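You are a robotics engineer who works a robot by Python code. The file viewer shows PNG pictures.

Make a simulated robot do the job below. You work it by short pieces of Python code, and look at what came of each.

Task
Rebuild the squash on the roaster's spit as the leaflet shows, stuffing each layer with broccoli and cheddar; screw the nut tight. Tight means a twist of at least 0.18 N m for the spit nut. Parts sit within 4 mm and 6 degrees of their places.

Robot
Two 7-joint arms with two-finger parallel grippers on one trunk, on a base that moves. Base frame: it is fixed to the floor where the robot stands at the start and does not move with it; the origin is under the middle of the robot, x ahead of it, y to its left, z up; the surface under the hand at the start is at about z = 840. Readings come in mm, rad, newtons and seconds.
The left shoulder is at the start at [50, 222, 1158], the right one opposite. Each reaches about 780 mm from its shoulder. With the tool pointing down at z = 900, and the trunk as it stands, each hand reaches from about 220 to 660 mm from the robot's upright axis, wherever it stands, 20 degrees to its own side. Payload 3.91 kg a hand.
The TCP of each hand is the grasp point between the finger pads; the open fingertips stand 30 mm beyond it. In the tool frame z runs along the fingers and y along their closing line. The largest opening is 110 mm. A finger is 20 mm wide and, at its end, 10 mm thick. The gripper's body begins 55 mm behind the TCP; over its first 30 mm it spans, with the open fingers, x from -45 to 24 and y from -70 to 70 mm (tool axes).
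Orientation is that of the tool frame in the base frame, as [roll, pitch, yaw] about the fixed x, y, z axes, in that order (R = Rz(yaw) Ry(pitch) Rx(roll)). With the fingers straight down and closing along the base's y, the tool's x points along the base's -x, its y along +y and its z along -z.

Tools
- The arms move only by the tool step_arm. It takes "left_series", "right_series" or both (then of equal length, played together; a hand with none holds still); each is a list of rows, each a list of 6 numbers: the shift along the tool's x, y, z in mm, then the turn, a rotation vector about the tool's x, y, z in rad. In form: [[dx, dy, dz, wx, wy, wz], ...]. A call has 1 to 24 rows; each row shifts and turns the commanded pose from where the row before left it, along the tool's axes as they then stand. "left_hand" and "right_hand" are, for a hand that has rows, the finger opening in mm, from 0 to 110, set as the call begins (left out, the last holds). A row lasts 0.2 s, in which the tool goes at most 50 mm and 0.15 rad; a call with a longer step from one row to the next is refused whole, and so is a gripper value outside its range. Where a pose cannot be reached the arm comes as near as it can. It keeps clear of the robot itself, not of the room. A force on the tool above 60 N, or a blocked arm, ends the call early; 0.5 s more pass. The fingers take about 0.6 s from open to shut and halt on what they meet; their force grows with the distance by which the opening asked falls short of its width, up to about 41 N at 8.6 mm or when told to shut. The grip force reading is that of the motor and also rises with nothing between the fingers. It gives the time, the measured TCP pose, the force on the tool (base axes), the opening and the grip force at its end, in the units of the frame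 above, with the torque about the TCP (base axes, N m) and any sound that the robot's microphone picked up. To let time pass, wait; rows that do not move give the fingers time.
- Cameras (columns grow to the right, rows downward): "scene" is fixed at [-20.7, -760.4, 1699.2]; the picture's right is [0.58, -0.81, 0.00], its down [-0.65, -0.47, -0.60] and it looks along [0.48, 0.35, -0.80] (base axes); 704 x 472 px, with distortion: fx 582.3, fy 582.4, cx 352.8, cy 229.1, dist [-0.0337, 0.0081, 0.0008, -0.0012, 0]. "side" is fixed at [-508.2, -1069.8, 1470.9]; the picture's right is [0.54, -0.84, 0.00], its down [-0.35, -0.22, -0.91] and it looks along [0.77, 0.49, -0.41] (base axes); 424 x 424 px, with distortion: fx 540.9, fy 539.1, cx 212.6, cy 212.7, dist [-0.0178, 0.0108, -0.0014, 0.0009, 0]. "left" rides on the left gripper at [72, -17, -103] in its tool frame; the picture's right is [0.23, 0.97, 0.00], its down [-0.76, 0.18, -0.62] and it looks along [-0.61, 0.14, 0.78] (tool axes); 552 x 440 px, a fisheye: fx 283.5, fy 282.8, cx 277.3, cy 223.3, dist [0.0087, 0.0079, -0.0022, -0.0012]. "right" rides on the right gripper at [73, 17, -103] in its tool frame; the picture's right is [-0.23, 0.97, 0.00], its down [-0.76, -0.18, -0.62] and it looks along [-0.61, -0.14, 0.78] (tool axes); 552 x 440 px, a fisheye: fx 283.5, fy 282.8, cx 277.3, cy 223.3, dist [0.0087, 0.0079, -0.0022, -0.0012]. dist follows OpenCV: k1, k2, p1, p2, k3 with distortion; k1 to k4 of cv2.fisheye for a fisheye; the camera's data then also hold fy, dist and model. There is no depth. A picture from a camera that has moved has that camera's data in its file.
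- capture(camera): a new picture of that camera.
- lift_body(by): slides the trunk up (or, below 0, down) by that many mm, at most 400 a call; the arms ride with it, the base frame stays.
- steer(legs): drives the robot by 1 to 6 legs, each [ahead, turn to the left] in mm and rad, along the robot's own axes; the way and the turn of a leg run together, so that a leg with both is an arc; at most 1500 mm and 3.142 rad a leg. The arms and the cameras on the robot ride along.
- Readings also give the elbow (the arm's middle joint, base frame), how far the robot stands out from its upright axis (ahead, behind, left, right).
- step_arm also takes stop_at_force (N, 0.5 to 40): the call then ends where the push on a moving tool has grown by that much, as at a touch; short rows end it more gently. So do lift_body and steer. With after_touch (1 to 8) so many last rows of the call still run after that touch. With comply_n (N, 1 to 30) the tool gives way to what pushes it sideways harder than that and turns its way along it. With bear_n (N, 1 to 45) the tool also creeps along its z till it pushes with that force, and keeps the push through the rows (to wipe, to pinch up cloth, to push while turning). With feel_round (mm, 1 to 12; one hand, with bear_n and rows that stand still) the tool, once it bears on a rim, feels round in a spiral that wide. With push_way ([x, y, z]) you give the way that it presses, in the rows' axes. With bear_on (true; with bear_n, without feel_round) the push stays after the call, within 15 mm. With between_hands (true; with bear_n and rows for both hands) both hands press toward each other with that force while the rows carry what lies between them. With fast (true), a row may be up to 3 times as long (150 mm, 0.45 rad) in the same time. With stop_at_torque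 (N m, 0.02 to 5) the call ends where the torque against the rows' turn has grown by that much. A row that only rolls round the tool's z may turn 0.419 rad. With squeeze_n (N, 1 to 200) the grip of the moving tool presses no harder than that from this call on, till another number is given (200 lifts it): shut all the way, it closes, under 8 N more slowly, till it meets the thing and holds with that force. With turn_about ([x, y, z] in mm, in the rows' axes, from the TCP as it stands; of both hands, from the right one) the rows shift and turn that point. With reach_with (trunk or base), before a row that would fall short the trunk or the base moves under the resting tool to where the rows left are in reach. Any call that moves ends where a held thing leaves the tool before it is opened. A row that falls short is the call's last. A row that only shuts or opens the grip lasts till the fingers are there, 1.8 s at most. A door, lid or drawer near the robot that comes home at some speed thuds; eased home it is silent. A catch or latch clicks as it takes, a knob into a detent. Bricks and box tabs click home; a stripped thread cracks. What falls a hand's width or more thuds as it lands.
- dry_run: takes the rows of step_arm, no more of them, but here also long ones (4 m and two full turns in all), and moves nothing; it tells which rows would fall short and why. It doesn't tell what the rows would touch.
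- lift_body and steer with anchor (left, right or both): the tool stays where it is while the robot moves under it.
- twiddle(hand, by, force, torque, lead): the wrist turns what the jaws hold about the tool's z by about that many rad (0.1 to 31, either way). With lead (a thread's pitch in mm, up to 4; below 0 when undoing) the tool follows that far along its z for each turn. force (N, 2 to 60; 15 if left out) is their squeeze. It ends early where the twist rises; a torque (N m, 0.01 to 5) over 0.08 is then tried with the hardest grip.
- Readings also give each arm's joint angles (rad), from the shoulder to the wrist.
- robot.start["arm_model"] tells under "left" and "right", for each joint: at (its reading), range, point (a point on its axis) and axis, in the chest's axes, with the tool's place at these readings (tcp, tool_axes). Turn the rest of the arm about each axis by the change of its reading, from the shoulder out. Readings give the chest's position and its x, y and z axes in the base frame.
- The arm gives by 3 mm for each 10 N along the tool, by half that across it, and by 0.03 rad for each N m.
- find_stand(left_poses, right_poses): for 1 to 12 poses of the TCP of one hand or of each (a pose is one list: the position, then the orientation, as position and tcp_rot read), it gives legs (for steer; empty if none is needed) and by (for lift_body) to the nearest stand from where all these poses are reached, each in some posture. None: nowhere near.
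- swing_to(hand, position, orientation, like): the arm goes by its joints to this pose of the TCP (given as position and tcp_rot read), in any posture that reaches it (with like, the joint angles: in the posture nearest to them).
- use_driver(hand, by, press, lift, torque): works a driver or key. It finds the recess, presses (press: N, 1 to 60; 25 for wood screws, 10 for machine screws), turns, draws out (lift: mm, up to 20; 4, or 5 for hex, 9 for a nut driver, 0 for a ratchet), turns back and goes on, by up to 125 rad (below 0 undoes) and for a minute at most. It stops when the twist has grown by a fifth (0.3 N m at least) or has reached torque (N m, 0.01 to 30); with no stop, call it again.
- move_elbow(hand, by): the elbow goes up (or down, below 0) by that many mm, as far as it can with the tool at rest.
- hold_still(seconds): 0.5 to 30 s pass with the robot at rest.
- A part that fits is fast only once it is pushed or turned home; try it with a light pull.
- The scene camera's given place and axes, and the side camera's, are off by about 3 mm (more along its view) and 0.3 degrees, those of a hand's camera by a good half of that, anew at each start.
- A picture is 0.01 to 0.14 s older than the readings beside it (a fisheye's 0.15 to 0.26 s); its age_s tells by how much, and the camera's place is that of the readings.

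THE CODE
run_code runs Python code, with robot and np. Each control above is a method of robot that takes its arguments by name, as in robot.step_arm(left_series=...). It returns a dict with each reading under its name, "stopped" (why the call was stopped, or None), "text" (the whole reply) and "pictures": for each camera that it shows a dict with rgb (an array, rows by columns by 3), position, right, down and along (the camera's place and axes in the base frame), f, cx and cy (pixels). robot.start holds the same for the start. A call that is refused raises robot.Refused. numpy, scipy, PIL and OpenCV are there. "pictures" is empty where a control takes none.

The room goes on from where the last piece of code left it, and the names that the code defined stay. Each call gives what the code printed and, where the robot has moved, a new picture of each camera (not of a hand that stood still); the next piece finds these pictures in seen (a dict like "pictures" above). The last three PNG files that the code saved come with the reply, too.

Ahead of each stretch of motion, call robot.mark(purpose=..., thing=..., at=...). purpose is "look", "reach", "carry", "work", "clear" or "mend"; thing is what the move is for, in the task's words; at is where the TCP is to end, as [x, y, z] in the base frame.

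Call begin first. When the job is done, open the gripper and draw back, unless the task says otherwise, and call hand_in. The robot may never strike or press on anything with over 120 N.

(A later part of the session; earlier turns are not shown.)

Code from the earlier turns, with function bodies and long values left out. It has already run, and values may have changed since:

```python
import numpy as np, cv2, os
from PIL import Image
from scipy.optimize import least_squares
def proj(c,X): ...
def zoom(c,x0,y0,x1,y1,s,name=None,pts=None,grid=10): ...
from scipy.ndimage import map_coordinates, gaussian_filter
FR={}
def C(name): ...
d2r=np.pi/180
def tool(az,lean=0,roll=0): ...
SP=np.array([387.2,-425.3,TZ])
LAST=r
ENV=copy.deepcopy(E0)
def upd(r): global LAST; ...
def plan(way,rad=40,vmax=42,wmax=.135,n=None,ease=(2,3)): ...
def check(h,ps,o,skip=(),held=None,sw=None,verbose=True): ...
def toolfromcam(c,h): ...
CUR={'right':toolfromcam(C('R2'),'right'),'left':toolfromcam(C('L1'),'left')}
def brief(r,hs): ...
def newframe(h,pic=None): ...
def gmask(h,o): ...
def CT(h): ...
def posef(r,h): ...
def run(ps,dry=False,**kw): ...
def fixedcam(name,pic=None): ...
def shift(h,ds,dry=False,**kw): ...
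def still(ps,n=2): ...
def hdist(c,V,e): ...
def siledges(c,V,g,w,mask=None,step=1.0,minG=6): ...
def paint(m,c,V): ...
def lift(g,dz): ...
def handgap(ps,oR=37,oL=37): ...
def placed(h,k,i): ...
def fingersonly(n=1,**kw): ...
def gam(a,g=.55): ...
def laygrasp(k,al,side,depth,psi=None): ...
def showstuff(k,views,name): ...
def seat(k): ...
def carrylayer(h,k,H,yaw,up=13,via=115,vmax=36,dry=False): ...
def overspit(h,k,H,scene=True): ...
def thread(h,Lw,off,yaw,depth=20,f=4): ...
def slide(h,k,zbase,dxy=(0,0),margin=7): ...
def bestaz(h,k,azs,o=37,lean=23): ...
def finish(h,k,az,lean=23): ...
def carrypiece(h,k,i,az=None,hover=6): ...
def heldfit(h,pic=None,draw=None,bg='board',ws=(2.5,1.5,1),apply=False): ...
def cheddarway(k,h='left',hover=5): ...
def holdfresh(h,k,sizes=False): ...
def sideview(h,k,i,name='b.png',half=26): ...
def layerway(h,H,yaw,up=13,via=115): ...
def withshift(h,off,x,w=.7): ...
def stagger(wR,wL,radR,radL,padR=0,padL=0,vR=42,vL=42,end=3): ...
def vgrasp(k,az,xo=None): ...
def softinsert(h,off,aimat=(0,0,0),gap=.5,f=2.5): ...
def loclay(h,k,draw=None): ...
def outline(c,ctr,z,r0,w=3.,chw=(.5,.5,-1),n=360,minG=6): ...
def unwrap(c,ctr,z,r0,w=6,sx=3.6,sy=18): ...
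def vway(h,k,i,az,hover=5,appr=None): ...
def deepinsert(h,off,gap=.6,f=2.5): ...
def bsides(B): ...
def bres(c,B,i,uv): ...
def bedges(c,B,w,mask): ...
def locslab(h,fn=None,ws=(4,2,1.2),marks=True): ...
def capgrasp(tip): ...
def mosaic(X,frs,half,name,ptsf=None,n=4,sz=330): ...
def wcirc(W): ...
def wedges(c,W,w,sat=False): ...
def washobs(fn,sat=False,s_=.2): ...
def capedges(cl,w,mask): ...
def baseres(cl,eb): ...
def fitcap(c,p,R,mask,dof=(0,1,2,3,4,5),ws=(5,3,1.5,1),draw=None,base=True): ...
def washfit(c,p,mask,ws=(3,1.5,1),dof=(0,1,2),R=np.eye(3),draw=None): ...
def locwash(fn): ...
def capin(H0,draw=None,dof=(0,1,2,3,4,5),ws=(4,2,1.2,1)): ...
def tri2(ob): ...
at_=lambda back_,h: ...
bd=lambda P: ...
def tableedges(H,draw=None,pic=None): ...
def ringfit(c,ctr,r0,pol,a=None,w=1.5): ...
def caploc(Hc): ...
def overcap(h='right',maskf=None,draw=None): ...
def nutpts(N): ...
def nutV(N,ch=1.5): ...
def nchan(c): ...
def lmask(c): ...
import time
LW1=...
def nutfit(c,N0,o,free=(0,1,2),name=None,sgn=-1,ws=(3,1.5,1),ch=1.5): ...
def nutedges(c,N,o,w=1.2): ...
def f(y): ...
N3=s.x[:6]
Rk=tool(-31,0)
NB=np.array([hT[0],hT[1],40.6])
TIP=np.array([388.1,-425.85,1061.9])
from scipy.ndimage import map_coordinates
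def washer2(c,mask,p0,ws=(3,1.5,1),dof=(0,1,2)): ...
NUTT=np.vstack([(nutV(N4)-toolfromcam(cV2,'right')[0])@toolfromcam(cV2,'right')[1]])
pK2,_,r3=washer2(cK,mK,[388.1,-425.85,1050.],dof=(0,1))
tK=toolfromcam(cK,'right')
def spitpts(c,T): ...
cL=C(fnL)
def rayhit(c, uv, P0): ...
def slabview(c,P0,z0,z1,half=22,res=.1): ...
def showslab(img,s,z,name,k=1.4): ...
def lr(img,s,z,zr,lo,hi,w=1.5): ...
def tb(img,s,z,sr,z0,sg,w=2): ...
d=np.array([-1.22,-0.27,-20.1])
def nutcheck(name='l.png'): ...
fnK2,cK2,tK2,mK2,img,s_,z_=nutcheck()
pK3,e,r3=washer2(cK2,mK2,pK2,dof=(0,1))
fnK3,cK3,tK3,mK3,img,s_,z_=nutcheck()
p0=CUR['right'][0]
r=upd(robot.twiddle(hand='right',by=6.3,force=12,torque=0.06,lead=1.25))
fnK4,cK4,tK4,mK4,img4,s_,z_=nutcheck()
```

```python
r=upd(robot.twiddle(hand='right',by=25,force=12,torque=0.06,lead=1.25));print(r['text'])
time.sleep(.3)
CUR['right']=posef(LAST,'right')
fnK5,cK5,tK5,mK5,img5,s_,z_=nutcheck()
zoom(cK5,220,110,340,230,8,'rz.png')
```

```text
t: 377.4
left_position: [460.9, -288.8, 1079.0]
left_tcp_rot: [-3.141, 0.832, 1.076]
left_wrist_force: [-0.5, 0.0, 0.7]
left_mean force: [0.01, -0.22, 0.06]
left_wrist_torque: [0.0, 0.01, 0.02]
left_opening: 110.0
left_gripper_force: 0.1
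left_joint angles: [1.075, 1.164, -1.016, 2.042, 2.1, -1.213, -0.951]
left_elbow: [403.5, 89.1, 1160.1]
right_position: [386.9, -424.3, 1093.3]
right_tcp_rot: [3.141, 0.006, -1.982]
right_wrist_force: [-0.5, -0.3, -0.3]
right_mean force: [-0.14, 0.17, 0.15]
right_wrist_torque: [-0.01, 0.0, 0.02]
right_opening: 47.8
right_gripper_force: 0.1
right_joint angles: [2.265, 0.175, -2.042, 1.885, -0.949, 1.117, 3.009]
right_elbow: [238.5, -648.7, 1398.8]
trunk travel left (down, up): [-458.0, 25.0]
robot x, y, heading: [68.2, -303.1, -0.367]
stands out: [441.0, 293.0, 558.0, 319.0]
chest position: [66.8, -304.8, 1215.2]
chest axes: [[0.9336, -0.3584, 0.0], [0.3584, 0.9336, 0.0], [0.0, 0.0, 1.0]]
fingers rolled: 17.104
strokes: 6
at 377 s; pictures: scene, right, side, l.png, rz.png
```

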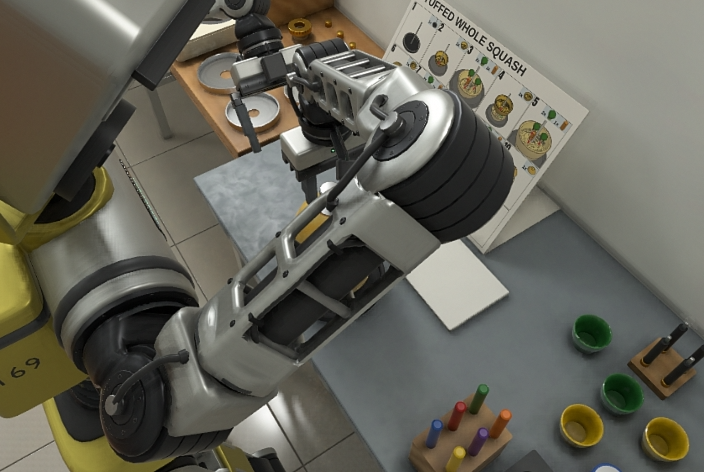

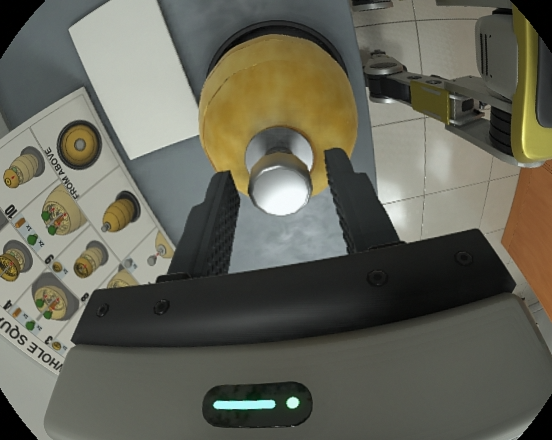

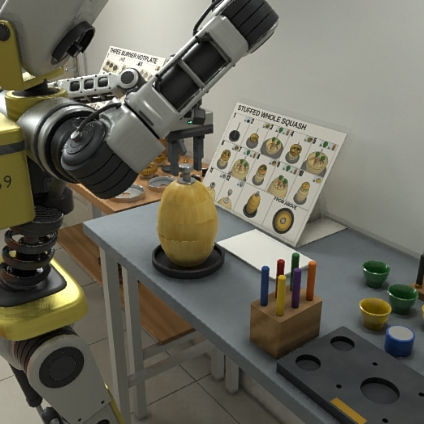

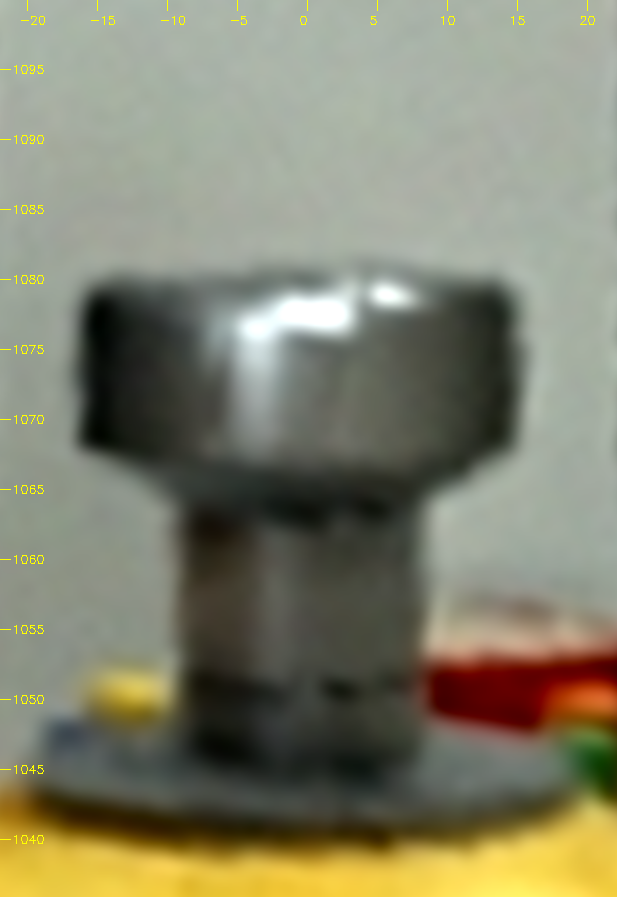

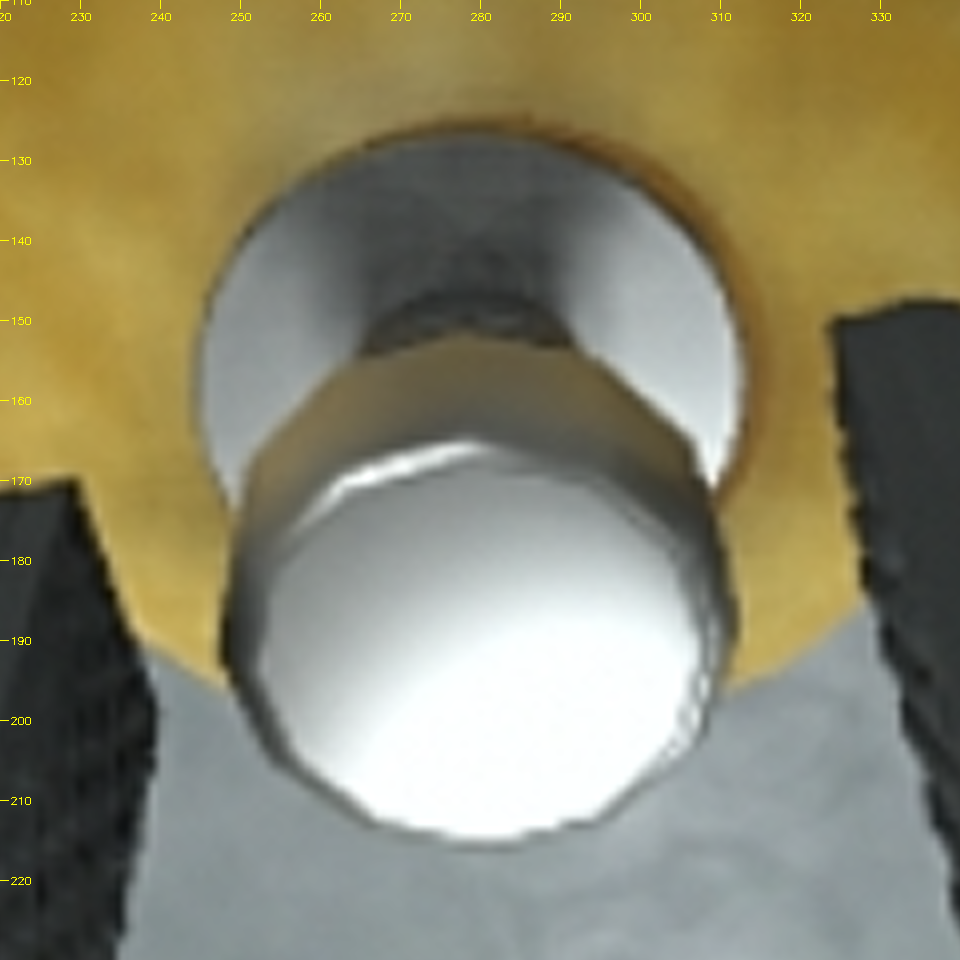

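```python
print({k:v for k,v in r.items() if k not in ('pictures','text') and not k.startswith('left')})
def nuttool(c,t,o,z=1072.8):
    best=None
    for y0 in (0,10,20):
        ctr=t[0]+t[1]@[0,0,20.];N=np.array([ctr[0],ctr[1],y0,N3[3],ctr[2]-5.9,ctr[2]+5.9])
        gb=gaussian_filter(c['rgb'].astype(float),(.6,.6,0));m=gmask('right',o)
        for w in (2.5,1.5,1):
            g=gb[...,2];a=siledges(c,nutV(N),g,w,m,minG=5);b=siledges(c,nutV(N),-g,w,m,minG=5)
            e=np.vstack([a[a[:,1]>206],b[(b[:,1]<206)&(b[:,1]>196)],b[(b[:,1]<168)&(b[:,1]>155)]])
            s=least_squares(lambda y:hdist(c,nutV(np.r_[y,N[3:]]),e),N[:3],loss='soft_l1',f_scale=.3);N[:3]=s.x
        if best is None or s.cost/len(e)<best[0]: best=(s.cost/len(e),N.copy(),e)
    N=best[1];azt=np.degrees(np.arctan2(t[1][1,0],t[1][0,0]));mis=(N[2]-15-azt+15)%30-15
    print('nut in tool',(t[1].T@(np.array([N[0],N[1],N[4]+5.9])-t[0])).round(2),'yaw',N[2].round(1),'tool az',azt.round(1),'flats - tool',mis.round(1),len(best[2]),best[0]);return N,best[2]
N5,e=nuttool(cK5,tK5,48);zoom(cK5,225,135,335,235,9,'rz.png',pts=np.vstack([e,proj(cK5,nutV(N5))]))
L5=FR[[k for k in FR if k[0]=='L'][-1]]['pic']
A=np.hstack([zoom(x,170,20,370,240,3.2,grid=0) for x in (LW1,L5)]);Image.fromarray(A).save('l.png')
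```

```text
{'stopped': None, 't': 377.4, 'right_position': [386.9, -424.3, 1093.3], 'right_tcp_rot': [3.141, 0.006, -1.982], 'right_wrist_force': [-0.5, -0.3, -0.3], 'right_mean force': [-0.14, 0.17, 0.15], 'right_wrist_torque': [-0.01, 0.0, 0.02], 'right_opening': 47.8, 'right_gripper_force': 0.1, 'right_joint angles': [2.265, 0.175, -2.042, 1.885, -0.949, 1.117, 3.009], 'right_elbow': [238.5, -648.7, 1398.8], 'trunk travel left (down, up)': [-458.0, 25.0], 'robot x, y, heading': [68.2, -303.1, -0.367], 'stands out': [441.0, 293.0, 558.0, 319.0], 'chest position': [66.8, -304.8, 1215.2], 'chest axes': [[0.9336, -0.3584, 0.0], [0.3584, 0.9336, 0.0], [0.0, 0.0, 1.0]], 'fingers rolled': 17.104, 'strokes': 6}
nut in tool [ 0.07 -0.18 20.  ] yaw -1.9 tool az -113.5 flats - tool 6.7 71 0.058676282150249205
at 377 s; pictures: rz.png, l.png
```

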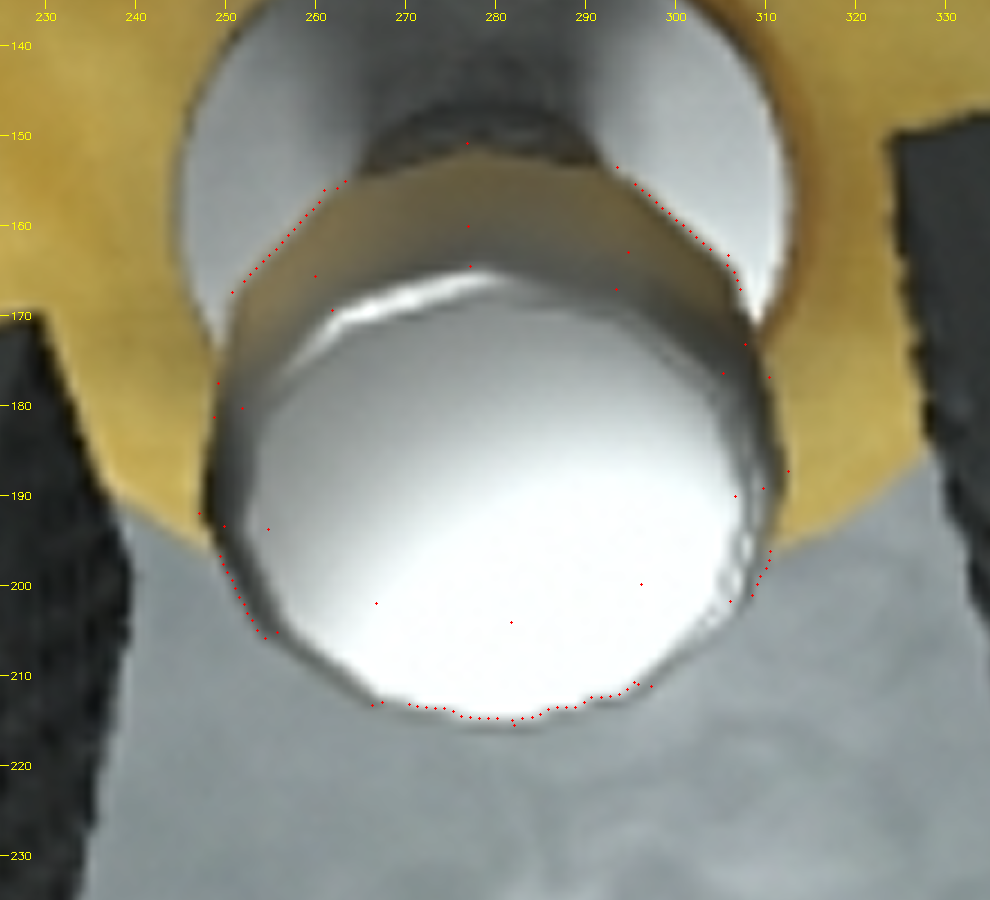

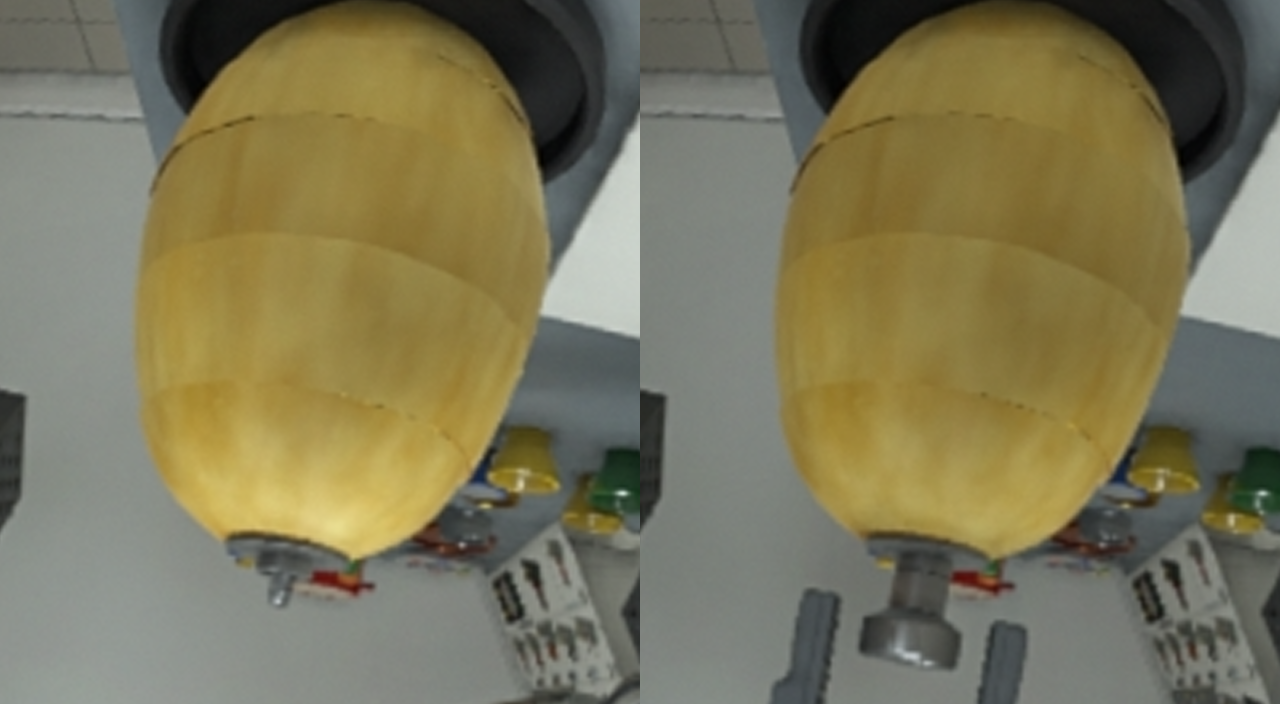

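```python
A_=np.radians(186.7);w=np.array([.6,1,1,1,1,1,1,1,.7,.35]);w=w/w.sum()*A_
rowsb=[[0,0,0,0,0,-float(a)] for a in w]+[[0]*6]
print(w.max(),robot.dry_run(right_series=rowsb)['text'][:200])
r=upd(robot.step_arm(right_series=rowsb));brief(r,['right'])
time.sleep(.3)
fn=newframe('right');c6=C(fn);t6=toolfromcam(c6,'right');N6,e=nuttool(c6,t6,48);zoom(c6,225,135,335,235,9,'rz.png',pts=np.vstack([e,proj(c6,nutV(N6))]))
```

```text
0.3767086373957704 every row is in reach
t=379.9 stopped=None
 right p=[ 389.6 -425.4 1094.5] open=47.8 grip=0.1 F=[0.1, 0.5, -0.5] M=[-0.01, 0.0, -0.03] q=[ 1.89  0.28 -1.66  1.88 -1.28  1.48 -0.08] elbz=1304
 right joints allow a turn about the tool's z of: [3.665, -2.967]
nut in tool [ 1.3  -0.53 20.01] yaw 25.7 tool az 73.5 flats - tool -2.9 46 0.04190224585968609
at 380 s; pictures: scene, right, side, rz.png
```

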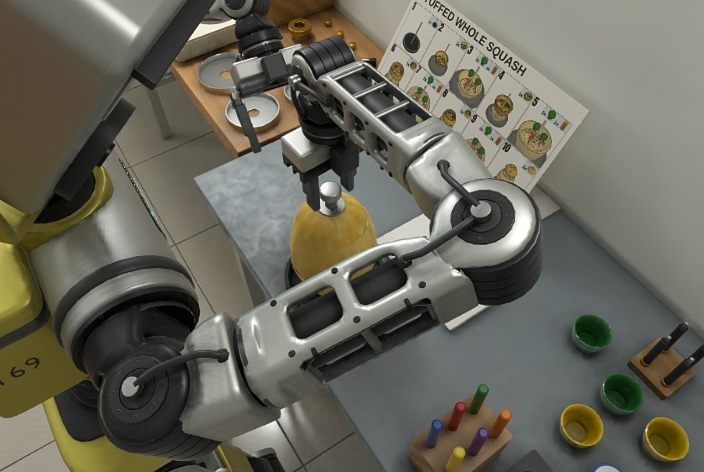

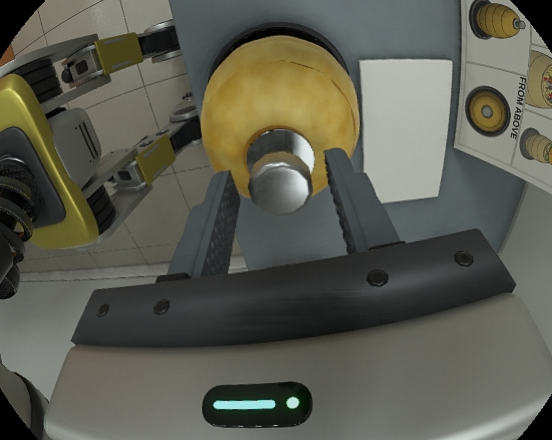

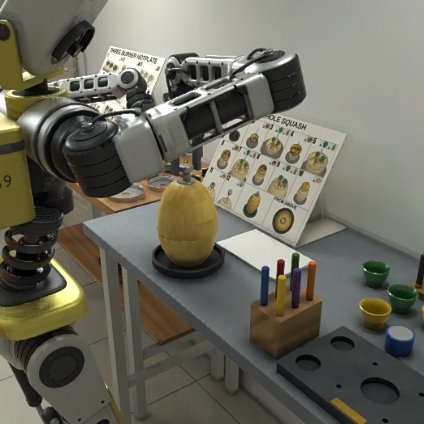

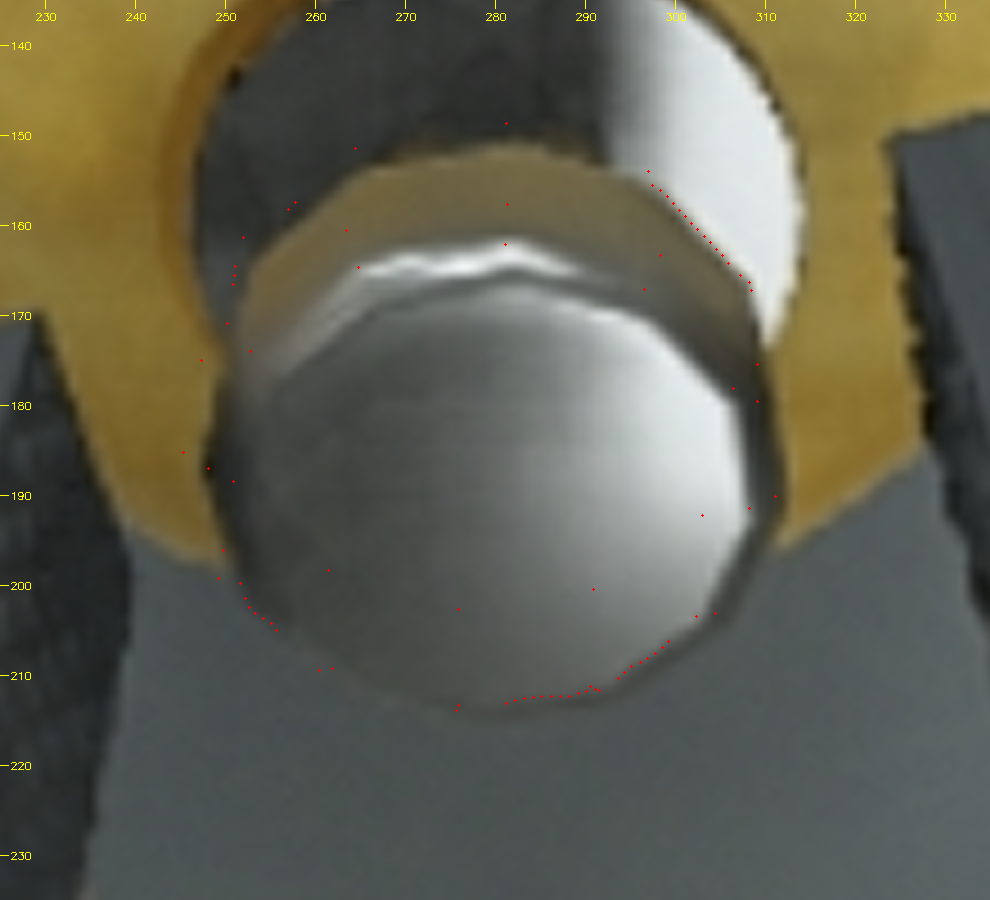

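```python
r=fingersonly(1,right_hand=0,squeeze_n=15);print(r['right_wrist_torque'],r['right_tcp_rot'])
az_a=r['right_tcp_rot'][2]
r=upd(robot.step_arm(right_series=[[0,0,0.012,0,0,0.06]]*24,stop_at_torque=0.07));brief(r,['right']);print('turned',az_a-r['right_tcp_rot'][2])
print(r['text'][-400:])
```

```text
t=381.8 None {'right': (30.9, 12.7, [-0.2, -0.6, -0.6])}
[-0.01, -0.01, -0.01] [-3.137, -0.005, 1.277]
t=386.9 stopped=None
 right p=[ 389.3 -425.5 1094. ] open=30.8 grip=12.1 F=[0.6, 0.6, -0.4] M=[-0.09, 0.01, 0.06] q=[ 2.01  0.26 -1.79  1.89 -1.19  1.35  1.33] elbz=1339
 right joints allow a turn about the tool's z of: [2.269, -4.363]
turned 1.436
 [2.014, 0.264, -1.791, 1.888, -1.187, 1.347, 1.328]
right_elbow: [262.7, -681.9, 1339.1]
right joints allow a turn about the tool's z of: [2.269, -4.363]
trunk travel left (down, up): [-458.0, 25.0]
robot x, y, heading: [68.2, -303.1, -0.367]
stands out: [446.0, 293.0, 558.0, 337.0]
chest position: [65.9, -305.0, 1216.3]
chest axes: [[0.9335, -0.3585, 0.0], [0.3585, 0.9335, 0.0], [0.0, 0.0, 1.0]]
at 387 s; pictures: scene, right, side
```

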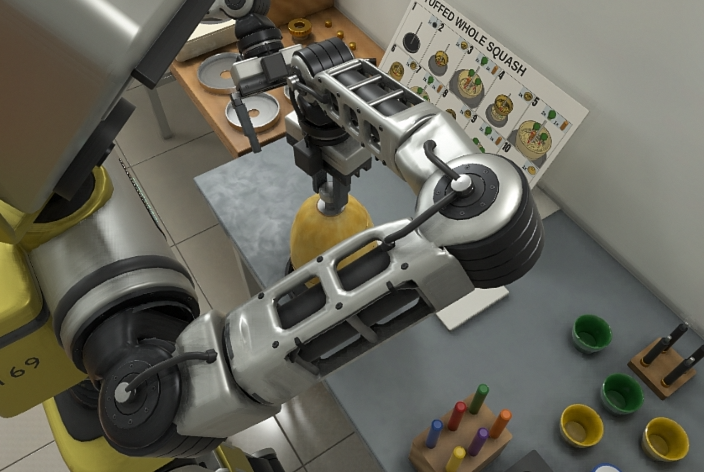

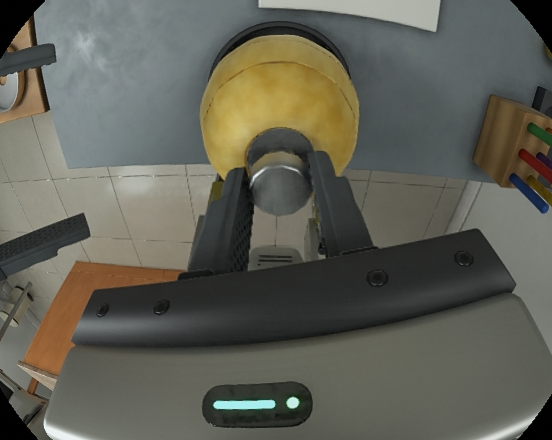

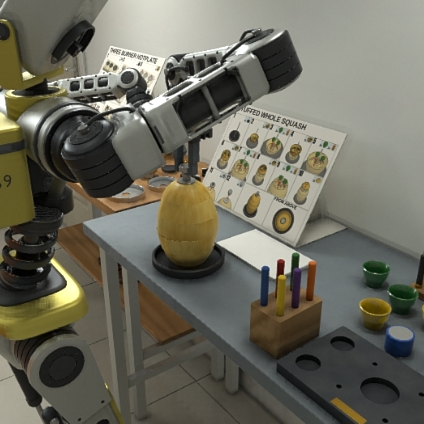

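```python
def unwrap(c,rgb=None,zs=np.arange(870,1036,1.),an=np.arange(15,116,.25)):
    pr=np.array([(62,870),(69,895),(72,930),(69,970),(58,1005),(40,1030),(33,1036)],float)
    rr=np.interp(zs,pr[:,1],pr[:,0]);P=np.stack([SP[0]+rr[:,None]*np.cos(an*d2r),SP[1]+rr[:,None]*np.sin(an*d2r),zs[:,None]+0*an],-1)
    uv=proj(c,P.reshape(-1,3));im=(c['rgb'] if rgb is None else rgb).astype(float)
    return np.stack([map_coordinates(im[...,k],[uv[:,1],uv[:,0]],order=3).reshape(P.shape[:2]) for k in range(3)],-1)
def feat(U):
    g=np.log(U[...,2]+5)-np.log(U[...,0]+5)+0.5*np.log(U[...,1]+5);g=gaussian_filter(g,(3,2))-gaussian_filter(g,(3,20));return g
U0=unwrap(cL,LW1['rgb'])
def turnof(rgb):
    a=feat(U0);b=feat(unwrap(cL,rgb));out=[]
    for z0,z1 in ((10,28),(36,62),(70,96),(104,132),(142,160)):
        sh=np.arange(-100,101);A=a[z0:z1,100:-101]
        cc=[np.corrcoef(A.ravel(),b[z0:z1,100+k:100+k+A.shape[1]].ravel())[0,1] for k in sh];j=int(np.argmax(cc));out.append((sh[j]*.25,round(cc[j],2)))
    return out
def lookL(name='l.png'):
    Lx=robot.capture(camera='left')['pictures']['left'];print('layer turns (deg, corr)',[(float(a),float(b)) for a,b in turnof(Lx['rgb'])])
    if name: Image.fromarray(np.hstack([zoom(x,170,0,370,240,3.2,grid=0) for x in (LW1,Lx)])).save(name)
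    return Lx
print(turnof(L5['rgb']));Lx=lookL()
cr=robot.capture(camera='left');print(cr.keys())
```

```text
[(np.float64(0.0), np.float64(0.91)), (np.float64(0.0), np.float64(0.97)), (np.float64(0.0), np.float64(0.99)), (np.float64(0.0), np.float64(0.99)), (np.float64(0.0), np.float64(0.99))]
layer turns (deg, corr) [(0.0, 0.89), (0.0, 0.96), (0.0, 0.98), (0.25, 0.99), (0.25, 0.99)]
dict_keys(['stopped', 'text', 'taken', 'pictures'])
at 387 s; pictures: l.png
```

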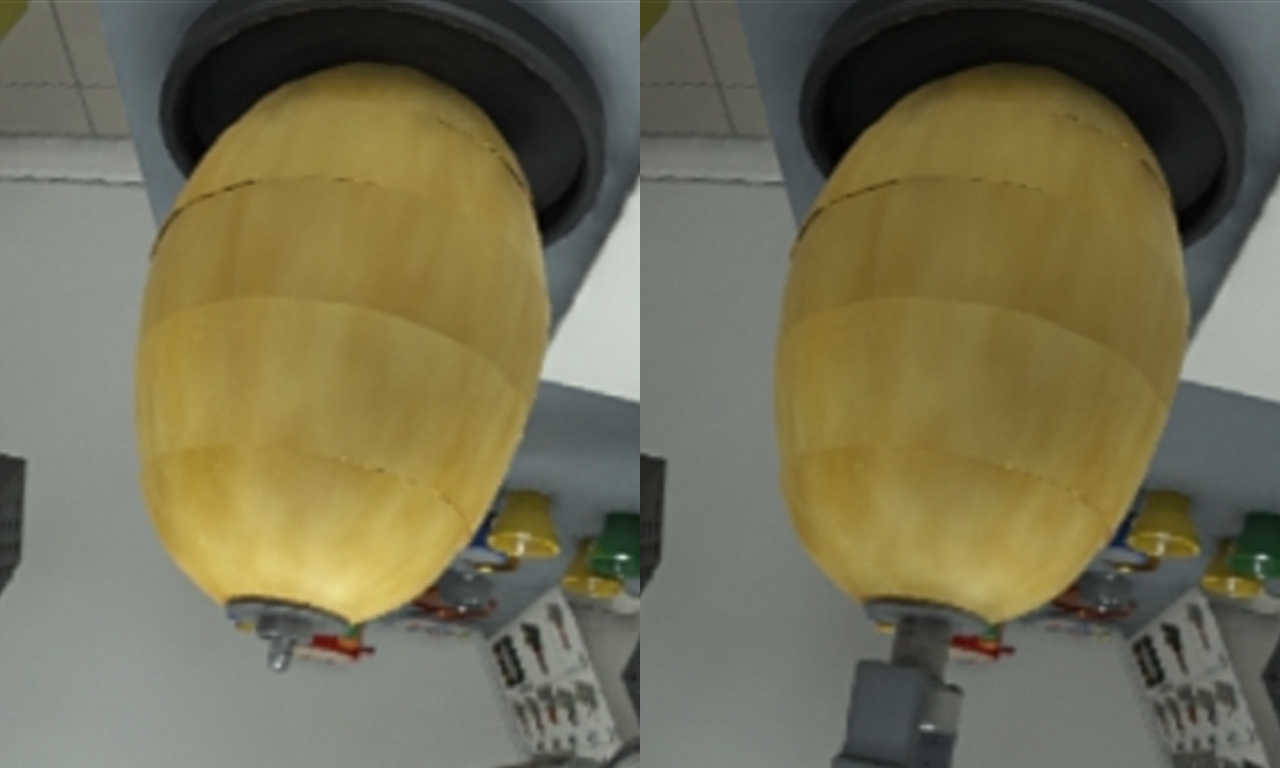

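```python
az_b=LAST['right_tcp_rot'][2]
r=upd(robot.step_arm(right_series=[[0]*6]*2+[[0,0,0.006,0,0,0.03]]*10,right_hand=0,squeeze_n=32,stop_at_torque=0.18));brief(r,['right']);print('turned',az_b-r['right_tcp_rot'][2])
time.sleep(.3);Lx=lookL(None)
```

```text
t=389.6 stopped=None
 right p=[ 389.4 -425.4 1094. ] open=30.2 grip=31.1 F=[-0.2, -0.1, -0.4] M=[-0.01, 0.01, 0.09] q=[ 2.04  0.26 -1.82  1.89 -1.16  1.32  1.62] elbz=1344
 right joints allow a turn about the tool's z of: [1.92, -4.712]
turned 0.30400000000000005
layer turns (deg, corr) [(0.0, 0.92), (0.0, 0.97), (0.0, 0.99), (0.0, 0.99), (0.0, 0.99)]
at 390 s; pictures: scene, right, side
```

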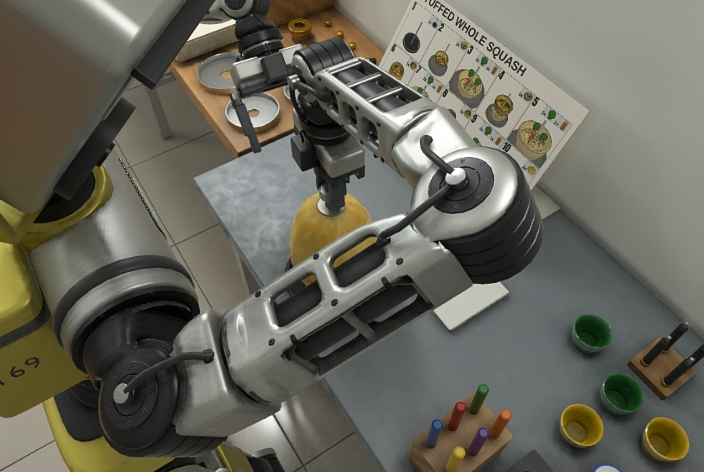

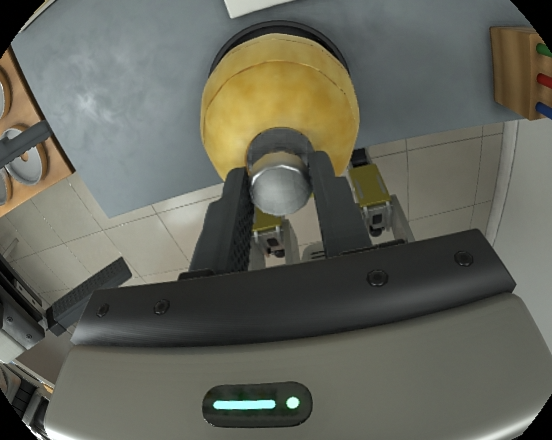

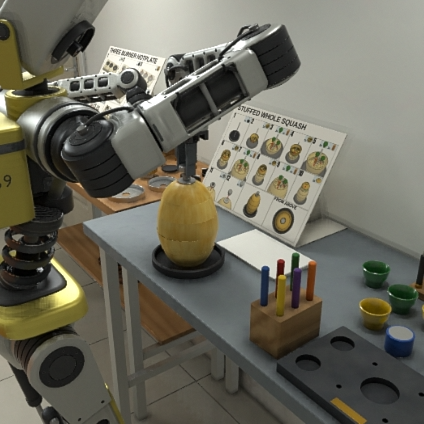

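```python
log=[]
for it in range(4):
    m0=LAST['right_wrist_torque'][2]
    if LAST["right joints allow a turn about the tool's z of"][0]<0.5: print('wrist near its limit');break
    r=upd(robot.step_arm(right_series=[[0,0,0.008,0,0,0.04]]*9,stop_at_torque=float(max(0.06,0.26-m0))))
    Lx=robot.capture(camera='left')['pictures']['left'];tn=[float(a) for a,b in turnof(Lx['rgb'])]
    print('turned',round(az_b-r['right_tcp_rot'][2],3),'M',r['right_wrist_torque'],'F',r['right_wrist_force'],r['right_opening'],r['stopped'],tn,r.get("right joints allow a turn about the tool's z of"),[k for k in r if 'sound' in k or 'heard' in k])
    if r['stopped'] or r['right_wrist_torque'][2]>=0.23 or max(np.abs(tn))>2: break
print(r['text'][-500:])
```

```text
turned 0.658 M [0.03, 0.0, 0.19] F [0.9, 0.5, -0.4] 30.2 None [0.0, 0.0, 0.0, 0.0, 0.0] [1.571, -5.061] []
turned 0.79 M [0.04, -0.05, -0.18] F [-0.2, 0.4, 0.7] 30.2 stopped in row 4 (right hand): the torque grew by the amount asked; the commanded pose is now the measured one [0.0, 0.0, 0.0, 0.0, 0.0] [1.396, -5.061] []
.236, -1.89, 1.888, -1.101, 1.257, 2.073]
right_elbow: [252.4, -668.7, 1364.7]
right joints allow a turn about the tool's z of: [1.396, -5.061]
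trunk travel left (down, up): [-457.0, 25.0]
robot x, y, heading: [68.2, -303.1, -0.367]
stands out: [441.0, 293.0, 558.0, 331.0]
chest position: [64.8, -304.6, 1214.9]
chest axes: [[0.9336, -0.3584, 0.0], [0.3584, 0.9336, 0.0], [0.0, 0.0, 1.0]]
stopped in row 4 (right hand): the torque grew by the amount asked; the commanded pose is now the measured one
at 394 s; pictures: scene, right, side
```

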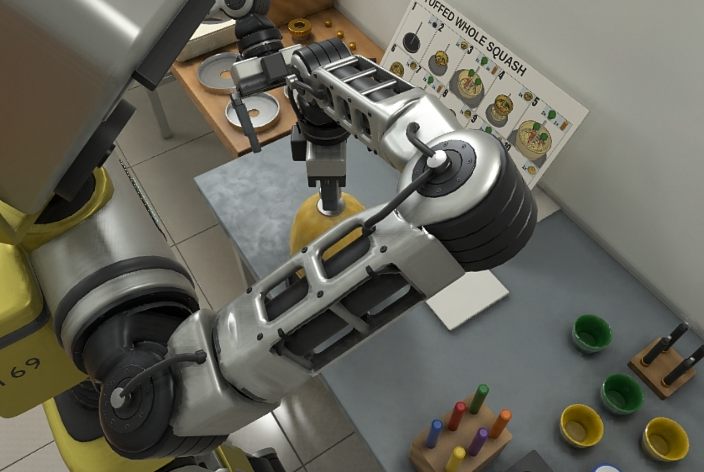

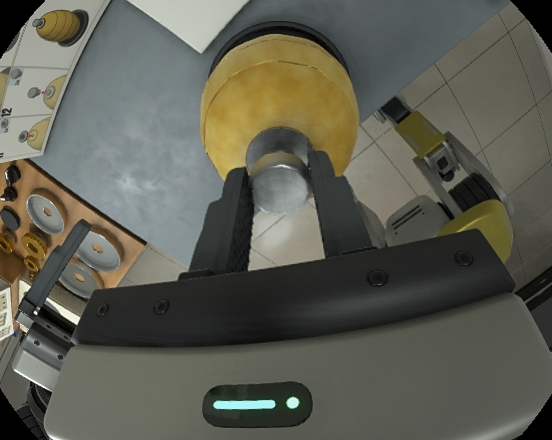

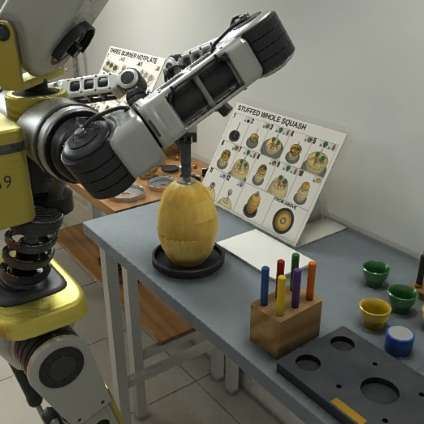

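```python
for it,(n_,a_) in enumerate([(3,0.03),(2,0.02),(2,0.02),(2,0.02),(2,0.02)]):
    r=upd(robot.step_arm(right_series=[[0,0,0.005,0,0,a_]]*n_+[[0]*6]))
    Lx=robot.capture(camera='left')['pictures']['left'];tn=[float(a) for a,b in turnof(Lx['rgb'])]
    print('turned',round(az_b-r['right_tcp_rot'][2],3),'M',r['right_wrist_torque'],'F',r['right_wrist_force'],r['right_opening'],r['stopped'],tn)
    if r['stopped'] or r['right_wrist_torque'][2]>=0.245 or max(np.abs(tn))>2: break
print(r['text'])
```

```text
turned 0.858 M [0.0, 0.04, 0.25] F [-0.1, 0.3, 0.7] 30.2 None [0.0, 0.0, 0.0, 0.0, 0.0]
t: 394.6
left_position: [460.9, -288.8, 1079.0]
left_tcp_rot: [-3.141, 0.832, 1.076]
left_wrist_force: [0.1, -0.1, -0.4]
left_wrist_torque: [0.02, -0.02, 0.04]
left_opening: 110.0
left_gripper_force: 0.1
left_joint angles: [1.075, 1.164, -1.016, 2.042, 2.1, -1.215, -0.951]
left_elbow: [399.5, 88.7, 1163.6]
right_position: [389.0, -424.3, 1093.8]
right_tcp_rot: [-3.133, 0.002, -1.017]
right_wrist_force: [-0.1, 0.3, 0.7]
right_wrist_torque: [0.0, 0.04, 0.25]
right_opening: 30.2
right_gripper_force: 30.7
right_joint angles: [2.126, 0.232, -1.897, 1.888, -1.096, 1.248, 2.138]
right_elbow: [252.1, -665.2, 1363.6]
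right joints allow a turn about the tool's z of: [1.396, -5.236]
trunk travel left (down, up): [-457.0, 25.0]
robot x, y, heading: [68.2, -303.1, -0.367]
stands out: [441.0, 293.0, 558.0, 330.0]
chest position: [64.8, -304.6, 1214.9]
chest axes: [[0.9336, -0.3584, 0.0], [0.3584, 0.9336, 0.0], [0.0, 0.0, 1.0]]
at 395 s; pictures: scene, right, side
```

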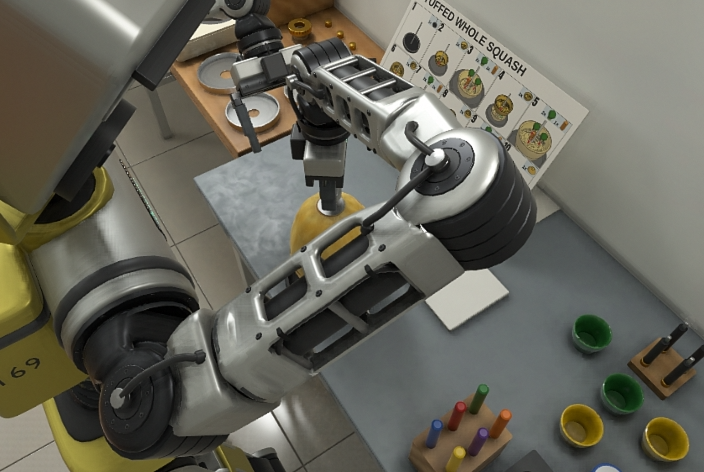

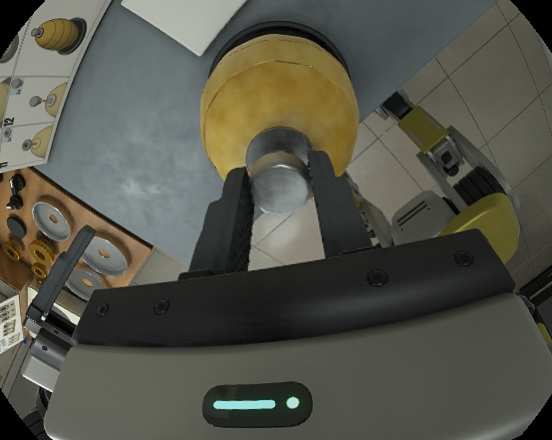

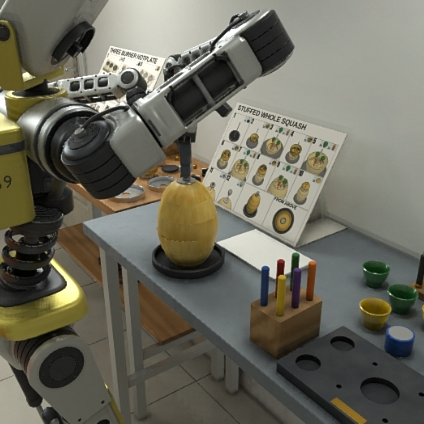

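```python
ms=[upd(robot.hold_still(seconds=0.5))['right_wrist_torque'][2] for _ in range(4)];print(ms,np.mean(ms),LAST['right_tcp_rot'])
```

```text
[0.23, 0.22, 0.16, 0.11] 0.18 [-3.133, 0.001, -1.023]
at 397 s; pictures: scene, side
```

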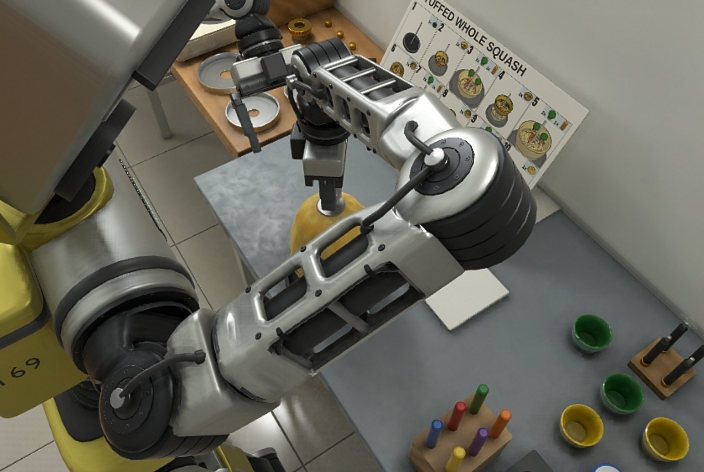

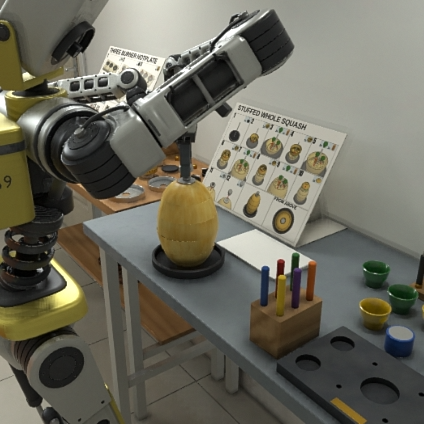

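```python
r=upd(robot.step_arm(right_series=[[0,0,0.005,0,0,0.025]]*4))
Lx=robot.capture(camera='left')['pictures']['left'];tn=[float(a) for a,b in turnof(Lx['rgb'])]
print('turned',round(az_b-r['right_tcp_rot'][2],3),'M',r['right_wrist_torque'],'F',r['right_wrist_force'],r['right_opening'],r['stopped'],tn)
print(r['text'][-250:])
fn=newframe('right');c7=C(fn);zoom(c7,225,135,335,235,9,'rz.png')
```

```text
turned 0.956 M [0.02, 0.01, 0.33] F [0.5, 0.6, 0.1] 30.2 None [0.0, 0.0, 0.0, 0.0, 0.0]
411]
trunk travel left (down, up): [-457.0, 25.0]
robot x, y, heading: [68.2, -303.1, -0.367]
stands out: [441.0, 293.0, 558.0, 329.0]
chest position: [64.8, -304.6, 1214.9]
chest axes: [[0.9336, -0.3584, 0.0], [0.3584, 0.9336, 0.0], [0.0, 0.0, 1.0]]
at 398 s; pictures: scene, right, side, rz.png
```

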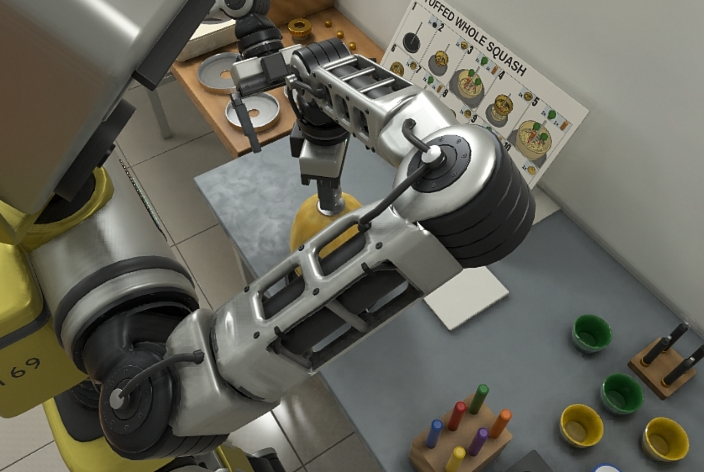

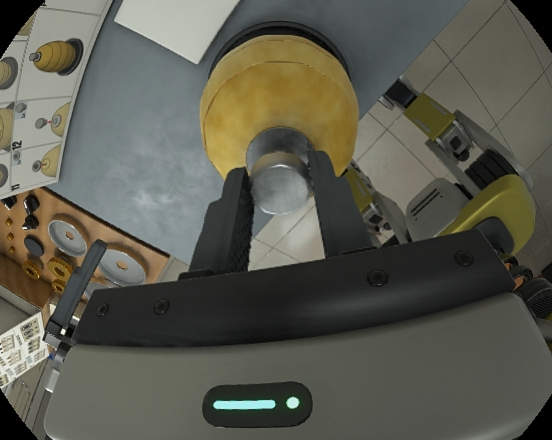

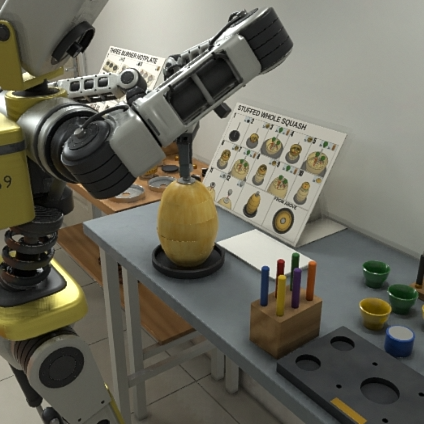

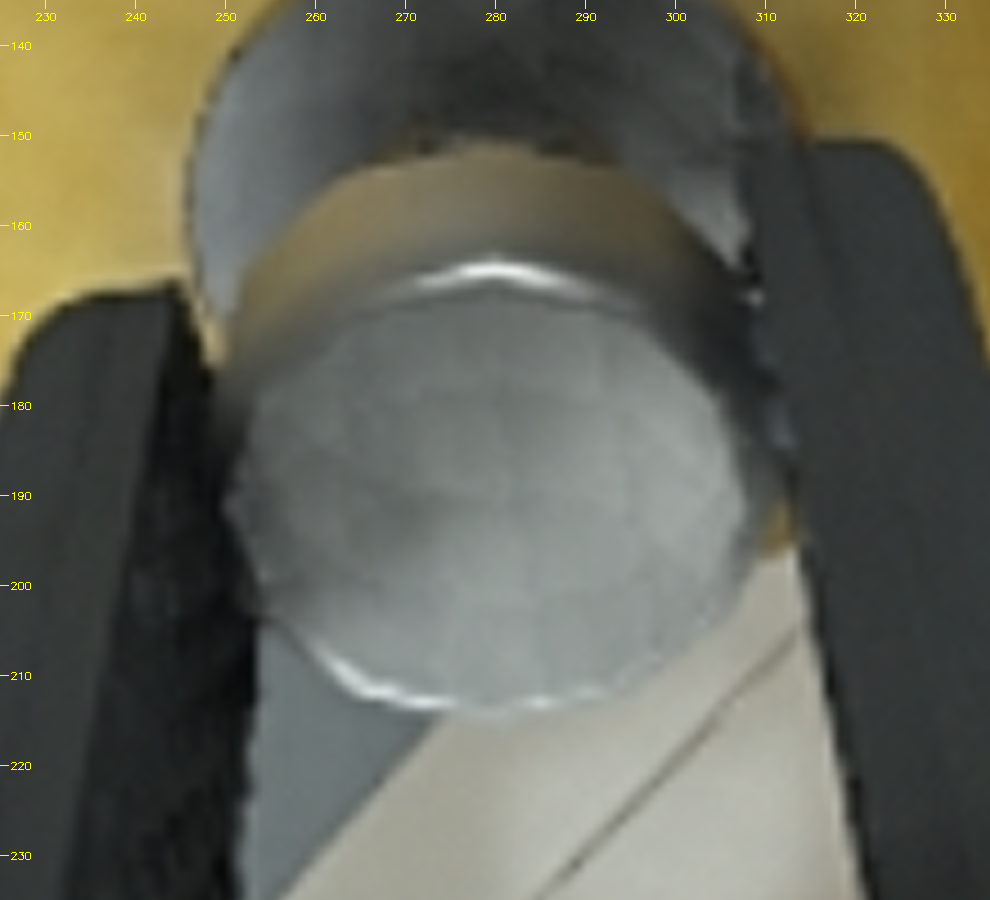

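```python
CUR['right']=posef(LAST,'right');cur=CUR['right']
end=(np.array([400,-570,1150.]),tool(-45,0))
ps=still(plan([cur,lift(cur,58),end],rad=25,vmax=35,ease=(2,3)),2)
ENV['nut']=('nut',np.array([388.1,-425.85,1052.]))
check('right',ps,64)
if run({'right':ps},dry=True):
    robot.mark(purpose='clear',thing='spit nut',at=[400.,-570.,1150.])
    fingersonly(1,right_hand=64,squeeze_n=200)
    r=run({'right':ps})
    time.sleep(.3)
    Lx=lookL('l.png')
    cl=C(newframe('left'));img8,s_,z_=slabview(cl,TIP,1030,1090);showslab(img8,s_,z_,'n.png')
    S1=fixedcam('scene');Image.fromarray(cv2.resize(S1['rgb'],None,fx=2,fy=2,interpolation=cv2.INTER_CUBIC)).save('s.png')
```

```text
right 11 rows; joint margin (0.46, 3, 10) [('f:nut', (14.8, 0)), ('f:spit', (29.4, 0)), ('f:cap', (32.9, 0)), ('f:table', (233.7, 0)), ('f:leaflet', (269.9, 8)), ('b:table', (282.3, 8))]
t=398.2 None {'right': (64.6, 0.1, [0.4, -0.6, 0.3])}
t=400.5 stopped=None
 right p=[ 396.9 -572.  1149.6] open=64.6 grip=0.0 F=[-0.7, 0.5, -0.1] M=[-0.04, 0.0, -0.01] q=[ 2.14  0.63 -1.86  1.83 -1.11  1.52  1.55] elbz=1346
 left_mean force: [-0.06, 0.15, 0.19]
 right_mean force: [-0.1, -0.53, 0.38]
 right joints allow a turn about the tool's z of: [1.745, -4.712]
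  right read-target [-3.49 -2.27 -0.29] [  5.   0. -16.]
layer turns (deg, corr) [(0.0, 0.94), (-0.25, 0.98), (0.0, 0.98), (0.0, 0.99), (0.0, 0.99)]
at 401 s; pictures: scene, right, side, l.png, n.png, s.png
```

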